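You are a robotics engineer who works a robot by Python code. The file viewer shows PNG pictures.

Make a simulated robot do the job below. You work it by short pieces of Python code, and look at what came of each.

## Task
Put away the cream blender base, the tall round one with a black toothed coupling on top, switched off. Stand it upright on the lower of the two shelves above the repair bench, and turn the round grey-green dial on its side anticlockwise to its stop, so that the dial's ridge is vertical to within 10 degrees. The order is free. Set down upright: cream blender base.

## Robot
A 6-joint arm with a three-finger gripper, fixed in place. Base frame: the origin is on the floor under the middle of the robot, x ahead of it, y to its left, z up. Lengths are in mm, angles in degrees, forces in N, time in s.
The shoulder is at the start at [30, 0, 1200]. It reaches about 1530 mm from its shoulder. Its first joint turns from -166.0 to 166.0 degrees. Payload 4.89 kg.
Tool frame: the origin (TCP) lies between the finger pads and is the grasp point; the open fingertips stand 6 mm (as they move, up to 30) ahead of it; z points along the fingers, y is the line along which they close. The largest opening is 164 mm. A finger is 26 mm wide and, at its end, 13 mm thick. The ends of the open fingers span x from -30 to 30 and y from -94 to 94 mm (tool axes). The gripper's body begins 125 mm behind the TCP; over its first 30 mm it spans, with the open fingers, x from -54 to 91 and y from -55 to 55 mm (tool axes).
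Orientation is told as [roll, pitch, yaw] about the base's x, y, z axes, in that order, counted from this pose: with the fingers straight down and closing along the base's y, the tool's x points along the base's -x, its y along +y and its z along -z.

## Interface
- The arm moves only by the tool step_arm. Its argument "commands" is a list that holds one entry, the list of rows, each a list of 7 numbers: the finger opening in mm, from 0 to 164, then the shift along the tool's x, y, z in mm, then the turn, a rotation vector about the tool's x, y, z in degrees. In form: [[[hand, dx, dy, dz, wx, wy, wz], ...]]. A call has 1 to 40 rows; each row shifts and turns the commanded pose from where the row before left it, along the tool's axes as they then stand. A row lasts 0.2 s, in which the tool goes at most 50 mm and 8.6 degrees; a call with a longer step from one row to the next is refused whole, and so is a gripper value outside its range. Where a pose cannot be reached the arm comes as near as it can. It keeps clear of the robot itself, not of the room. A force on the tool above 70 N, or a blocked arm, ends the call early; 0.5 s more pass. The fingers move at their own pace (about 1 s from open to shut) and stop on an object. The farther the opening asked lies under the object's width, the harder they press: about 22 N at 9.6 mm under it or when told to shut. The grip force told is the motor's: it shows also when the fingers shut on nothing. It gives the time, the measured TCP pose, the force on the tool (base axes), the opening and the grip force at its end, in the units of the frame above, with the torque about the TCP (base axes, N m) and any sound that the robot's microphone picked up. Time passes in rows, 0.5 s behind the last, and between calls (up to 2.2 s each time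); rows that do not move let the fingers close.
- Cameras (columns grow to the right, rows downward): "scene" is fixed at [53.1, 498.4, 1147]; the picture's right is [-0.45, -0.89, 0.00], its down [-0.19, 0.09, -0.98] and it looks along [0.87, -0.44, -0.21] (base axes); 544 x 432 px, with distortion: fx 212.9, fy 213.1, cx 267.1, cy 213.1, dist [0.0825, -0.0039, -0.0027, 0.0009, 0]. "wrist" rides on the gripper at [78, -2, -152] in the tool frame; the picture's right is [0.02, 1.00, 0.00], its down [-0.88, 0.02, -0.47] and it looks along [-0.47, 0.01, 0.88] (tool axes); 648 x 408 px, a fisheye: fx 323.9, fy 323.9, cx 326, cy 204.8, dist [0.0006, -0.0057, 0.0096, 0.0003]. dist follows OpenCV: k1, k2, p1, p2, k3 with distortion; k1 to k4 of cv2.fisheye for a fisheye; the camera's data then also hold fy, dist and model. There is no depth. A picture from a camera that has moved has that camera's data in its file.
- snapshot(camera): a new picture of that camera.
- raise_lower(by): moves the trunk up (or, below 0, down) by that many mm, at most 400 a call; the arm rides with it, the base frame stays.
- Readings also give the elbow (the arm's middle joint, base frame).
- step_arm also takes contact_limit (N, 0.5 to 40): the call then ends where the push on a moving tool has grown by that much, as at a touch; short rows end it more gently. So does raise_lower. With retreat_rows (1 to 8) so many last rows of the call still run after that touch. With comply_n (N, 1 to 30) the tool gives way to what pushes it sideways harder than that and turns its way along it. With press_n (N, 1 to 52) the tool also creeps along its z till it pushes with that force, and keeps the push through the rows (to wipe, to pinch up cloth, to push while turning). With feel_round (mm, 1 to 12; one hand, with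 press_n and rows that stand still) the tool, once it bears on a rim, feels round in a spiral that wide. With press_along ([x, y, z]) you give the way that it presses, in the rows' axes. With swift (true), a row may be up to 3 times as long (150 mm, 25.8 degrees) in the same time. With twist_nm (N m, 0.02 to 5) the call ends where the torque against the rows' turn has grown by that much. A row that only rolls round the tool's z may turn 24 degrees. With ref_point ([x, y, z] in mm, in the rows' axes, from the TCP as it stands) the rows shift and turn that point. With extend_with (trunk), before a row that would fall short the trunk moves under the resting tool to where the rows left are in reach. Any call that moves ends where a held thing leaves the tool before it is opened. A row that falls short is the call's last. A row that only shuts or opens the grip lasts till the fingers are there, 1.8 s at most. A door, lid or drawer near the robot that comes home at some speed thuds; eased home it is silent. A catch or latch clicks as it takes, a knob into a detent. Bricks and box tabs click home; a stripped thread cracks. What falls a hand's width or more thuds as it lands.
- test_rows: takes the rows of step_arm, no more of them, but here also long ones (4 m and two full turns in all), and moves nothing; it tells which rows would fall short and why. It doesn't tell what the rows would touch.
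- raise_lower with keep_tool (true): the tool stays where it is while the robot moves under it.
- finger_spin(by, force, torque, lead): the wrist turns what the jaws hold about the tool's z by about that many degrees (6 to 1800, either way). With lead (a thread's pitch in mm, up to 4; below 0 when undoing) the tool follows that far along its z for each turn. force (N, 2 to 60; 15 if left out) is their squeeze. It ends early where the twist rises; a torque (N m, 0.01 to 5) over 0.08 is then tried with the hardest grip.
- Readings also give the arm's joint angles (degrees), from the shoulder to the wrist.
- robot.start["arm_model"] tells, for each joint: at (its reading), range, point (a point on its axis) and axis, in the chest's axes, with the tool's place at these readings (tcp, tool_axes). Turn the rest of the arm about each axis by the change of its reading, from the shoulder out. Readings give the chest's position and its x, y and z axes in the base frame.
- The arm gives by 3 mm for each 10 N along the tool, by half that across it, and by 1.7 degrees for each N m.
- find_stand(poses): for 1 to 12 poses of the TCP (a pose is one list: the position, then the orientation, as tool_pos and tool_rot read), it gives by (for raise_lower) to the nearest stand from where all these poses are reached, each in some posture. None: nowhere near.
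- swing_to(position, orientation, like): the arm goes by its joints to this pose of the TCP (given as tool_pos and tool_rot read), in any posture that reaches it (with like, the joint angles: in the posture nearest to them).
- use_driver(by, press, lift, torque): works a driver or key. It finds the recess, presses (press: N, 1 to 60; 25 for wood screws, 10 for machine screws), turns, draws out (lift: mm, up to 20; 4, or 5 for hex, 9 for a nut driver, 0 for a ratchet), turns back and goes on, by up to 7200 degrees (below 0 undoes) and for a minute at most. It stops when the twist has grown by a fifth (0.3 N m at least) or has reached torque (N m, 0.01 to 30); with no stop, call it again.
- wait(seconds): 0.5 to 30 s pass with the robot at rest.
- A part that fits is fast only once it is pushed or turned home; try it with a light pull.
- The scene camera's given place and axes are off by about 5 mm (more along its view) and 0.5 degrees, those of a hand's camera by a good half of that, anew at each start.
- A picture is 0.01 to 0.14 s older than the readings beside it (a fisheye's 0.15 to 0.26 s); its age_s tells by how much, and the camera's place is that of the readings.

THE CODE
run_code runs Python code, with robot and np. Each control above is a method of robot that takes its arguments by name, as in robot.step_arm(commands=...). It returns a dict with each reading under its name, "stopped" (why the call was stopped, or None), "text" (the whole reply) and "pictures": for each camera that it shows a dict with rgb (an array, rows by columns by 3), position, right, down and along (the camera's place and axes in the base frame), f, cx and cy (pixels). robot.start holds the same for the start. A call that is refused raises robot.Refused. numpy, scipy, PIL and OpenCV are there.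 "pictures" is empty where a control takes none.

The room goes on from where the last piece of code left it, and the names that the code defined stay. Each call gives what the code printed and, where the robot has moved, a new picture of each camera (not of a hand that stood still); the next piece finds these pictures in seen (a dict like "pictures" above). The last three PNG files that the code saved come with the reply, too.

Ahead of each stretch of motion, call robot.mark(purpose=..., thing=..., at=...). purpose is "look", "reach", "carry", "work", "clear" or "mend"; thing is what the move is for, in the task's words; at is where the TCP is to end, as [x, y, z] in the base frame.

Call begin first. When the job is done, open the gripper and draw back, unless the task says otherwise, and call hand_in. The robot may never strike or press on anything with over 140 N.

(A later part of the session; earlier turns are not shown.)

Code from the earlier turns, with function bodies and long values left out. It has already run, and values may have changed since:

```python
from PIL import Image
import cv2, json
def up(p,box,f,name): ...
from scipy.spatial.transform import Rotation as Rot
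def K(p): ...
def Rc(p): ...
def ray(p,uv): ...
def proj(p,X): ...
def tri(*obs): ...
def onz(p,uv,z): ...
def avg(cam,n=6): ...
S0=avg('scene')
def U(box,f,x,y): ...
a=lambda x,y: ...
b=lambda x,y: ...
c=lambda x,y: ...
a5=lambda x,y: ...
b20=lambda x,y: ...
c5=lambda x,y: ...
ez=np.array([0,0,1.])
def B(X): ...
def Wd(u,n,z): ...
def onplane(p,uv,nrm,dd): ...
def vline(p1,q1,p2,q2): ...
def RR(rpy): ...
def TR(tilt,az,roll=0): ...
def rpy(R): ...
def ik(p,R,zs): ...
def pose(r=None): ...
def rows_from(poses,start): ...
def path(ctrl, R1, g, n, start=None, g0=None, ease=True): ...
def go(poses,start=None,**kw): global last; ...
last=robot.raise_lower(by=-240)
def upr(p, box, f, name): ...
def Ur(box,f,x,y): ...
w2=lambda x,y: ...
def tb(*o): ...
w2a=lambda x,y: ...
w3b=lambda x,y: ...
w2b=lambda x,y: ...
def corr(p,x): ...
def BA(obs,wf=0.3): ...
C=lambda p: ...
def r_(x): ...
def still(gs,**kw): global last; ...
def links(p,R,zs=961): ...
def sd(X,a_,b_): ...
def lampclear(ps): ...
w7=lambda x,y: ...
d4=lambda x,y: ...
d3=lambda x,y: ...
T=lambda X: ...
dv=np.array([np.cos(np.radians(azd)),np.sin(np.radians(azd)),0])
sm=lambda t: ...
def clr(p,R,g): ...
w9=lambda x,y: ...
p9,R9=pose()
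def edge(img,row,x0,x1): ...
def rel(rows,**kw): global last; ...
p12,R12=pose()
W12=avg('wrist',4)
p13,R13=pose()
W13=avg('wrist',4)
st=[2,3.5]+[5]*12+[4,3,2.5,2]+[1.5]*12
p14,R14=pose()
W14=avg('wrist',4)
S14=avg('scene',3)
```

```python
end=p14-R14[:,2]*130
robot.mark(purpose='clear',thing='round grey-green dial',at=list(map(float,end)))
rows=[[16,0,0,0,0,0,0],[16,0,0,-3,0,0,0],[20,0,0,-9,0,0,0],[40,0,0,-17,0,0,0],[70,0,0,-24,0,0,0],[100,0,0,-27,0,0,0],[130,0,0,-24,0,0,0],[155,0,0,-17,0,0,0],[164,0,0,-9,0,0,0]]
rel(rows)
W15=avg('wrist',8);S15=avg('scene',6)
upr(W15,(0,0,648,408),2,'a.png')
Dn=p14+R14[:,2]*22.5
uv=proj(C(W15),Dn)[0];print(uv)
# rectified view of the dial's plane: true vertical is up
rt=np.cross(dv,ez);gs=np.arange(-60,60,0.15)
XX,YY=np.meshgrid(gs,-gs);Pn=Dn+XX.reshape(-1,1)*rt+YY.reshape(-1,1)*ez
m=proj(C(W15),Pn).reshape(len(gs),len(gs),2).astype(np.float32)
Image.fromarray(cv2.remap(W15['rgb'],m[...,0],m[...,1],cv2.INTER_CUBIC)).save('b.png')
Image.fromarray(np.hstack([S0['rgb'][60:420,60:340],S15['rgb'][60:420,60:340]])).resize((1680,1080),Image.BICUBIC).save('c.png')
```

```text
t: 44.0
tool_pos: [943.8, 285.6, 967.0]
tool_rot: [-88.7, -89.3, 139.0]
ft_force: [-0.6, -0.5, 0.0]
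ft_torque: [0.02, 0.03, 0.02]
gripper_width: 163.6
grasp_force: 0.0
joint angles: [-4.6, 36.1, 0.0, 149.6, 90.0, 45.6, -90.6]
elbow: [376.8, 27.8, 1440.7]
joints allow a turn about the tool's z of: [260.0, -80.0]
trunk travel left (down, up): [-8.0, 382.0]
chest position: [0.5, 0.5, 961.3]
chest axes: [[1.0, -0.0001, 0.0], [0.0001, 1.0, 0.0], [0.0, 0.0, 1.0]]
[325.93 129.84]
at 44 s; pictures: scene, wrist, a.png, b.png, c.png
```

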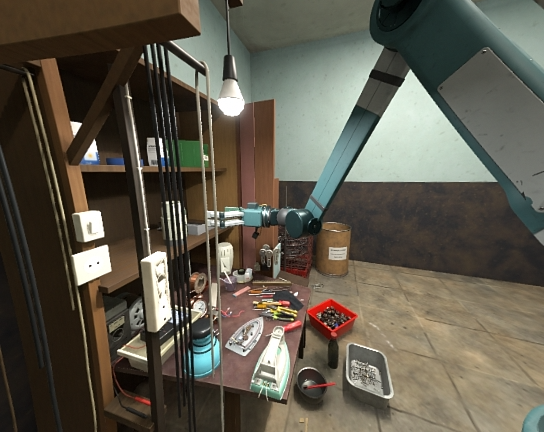

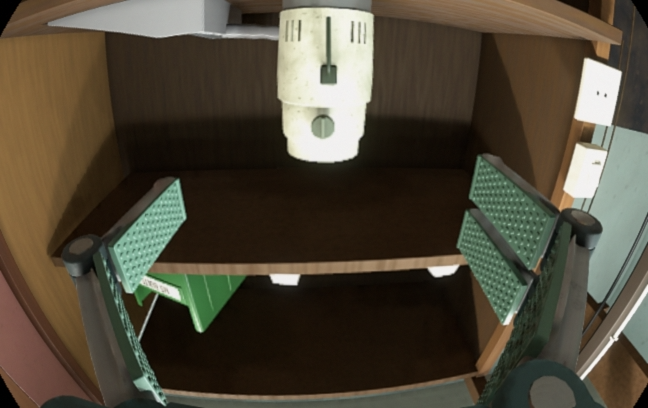

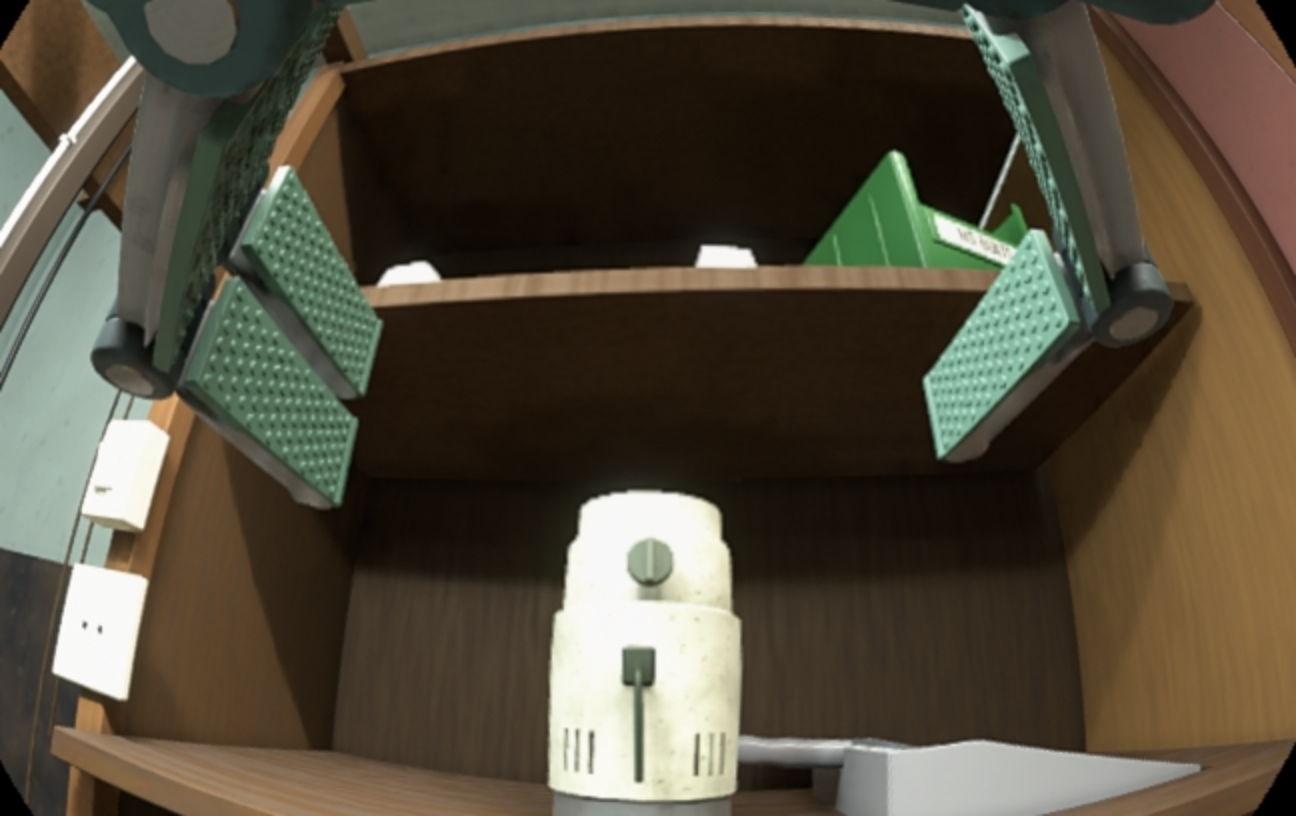

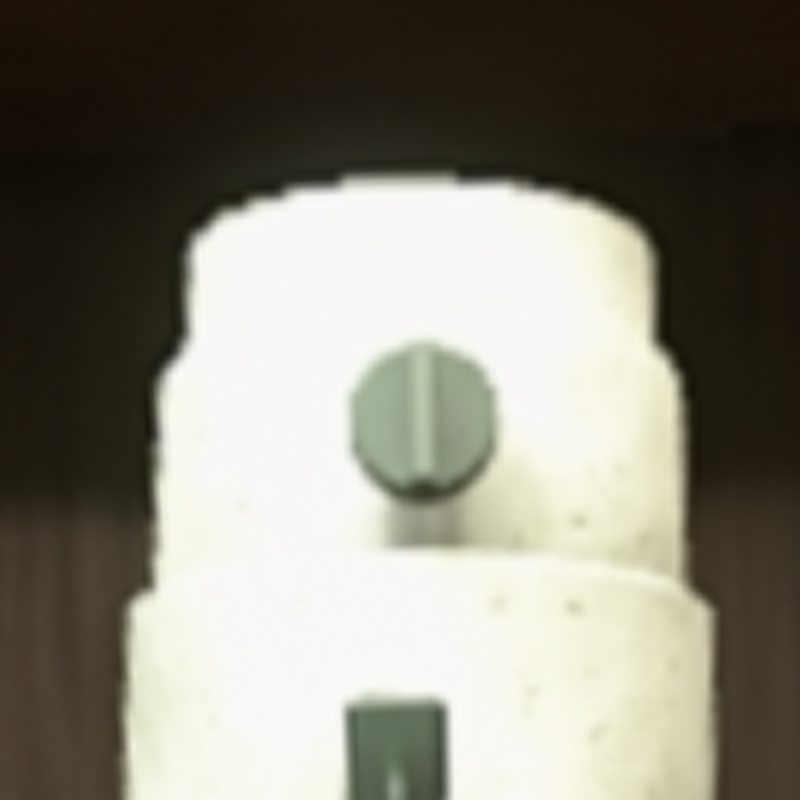

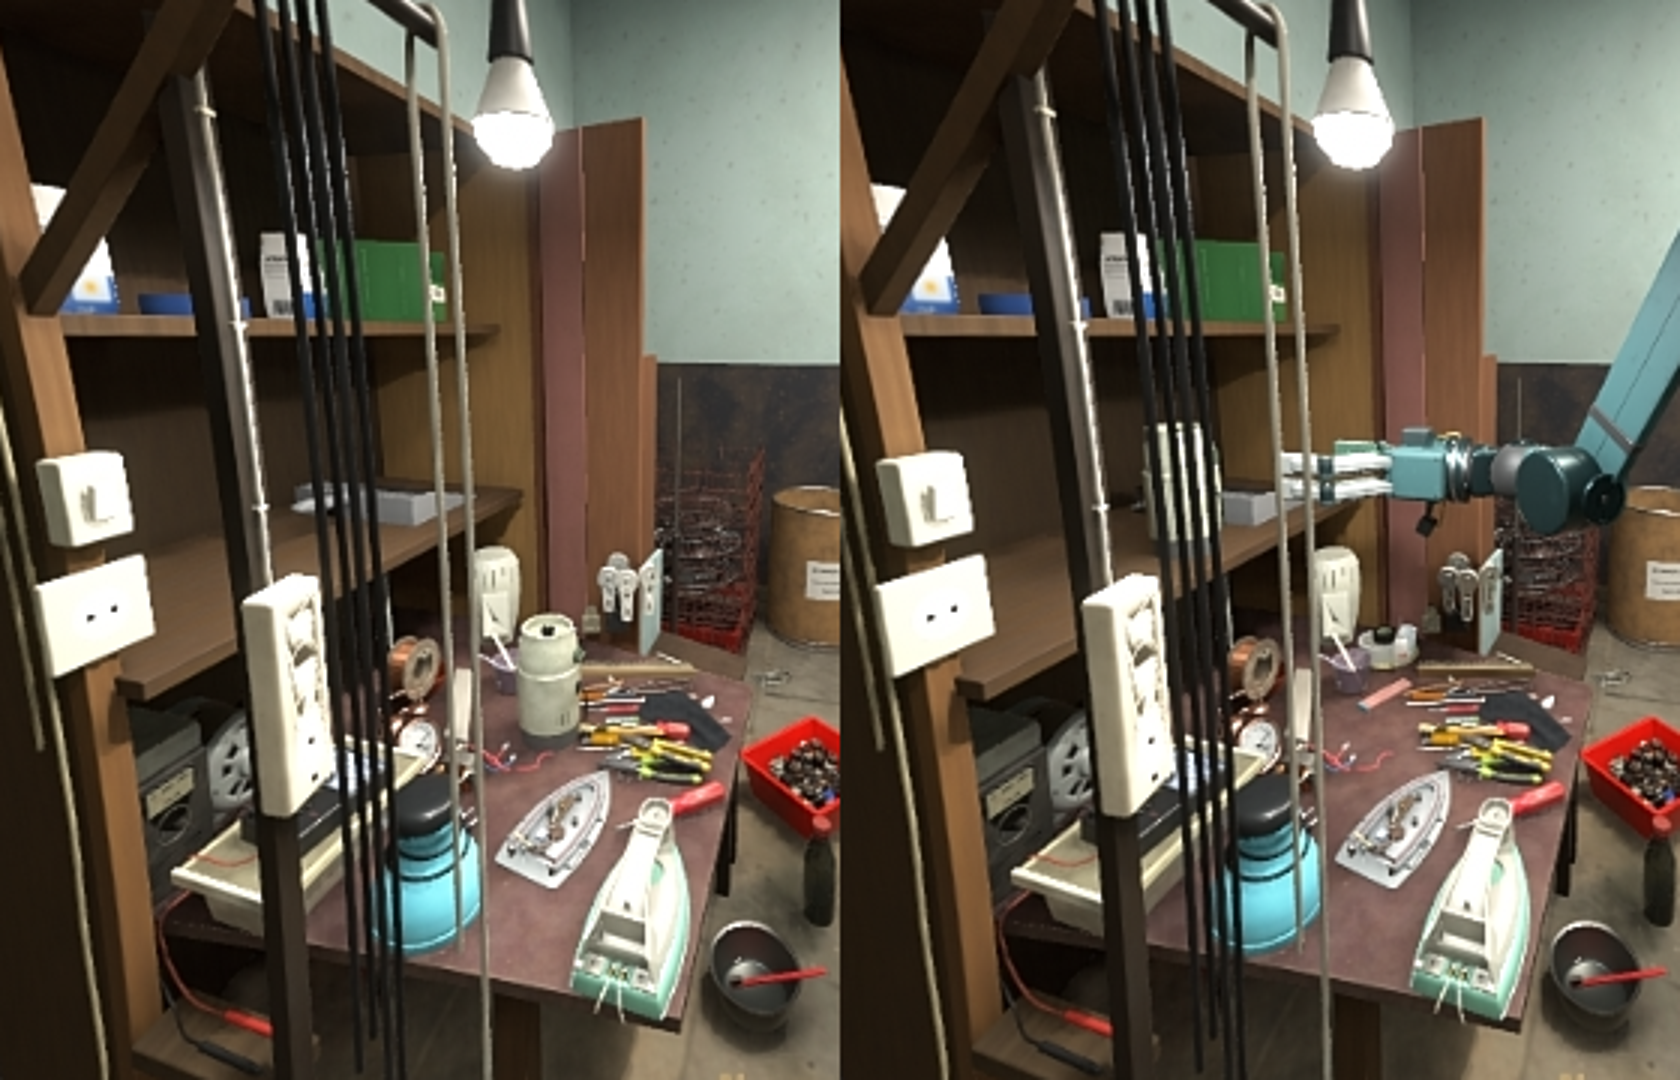

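Request:
hand_in()

```text
Handed in.
```

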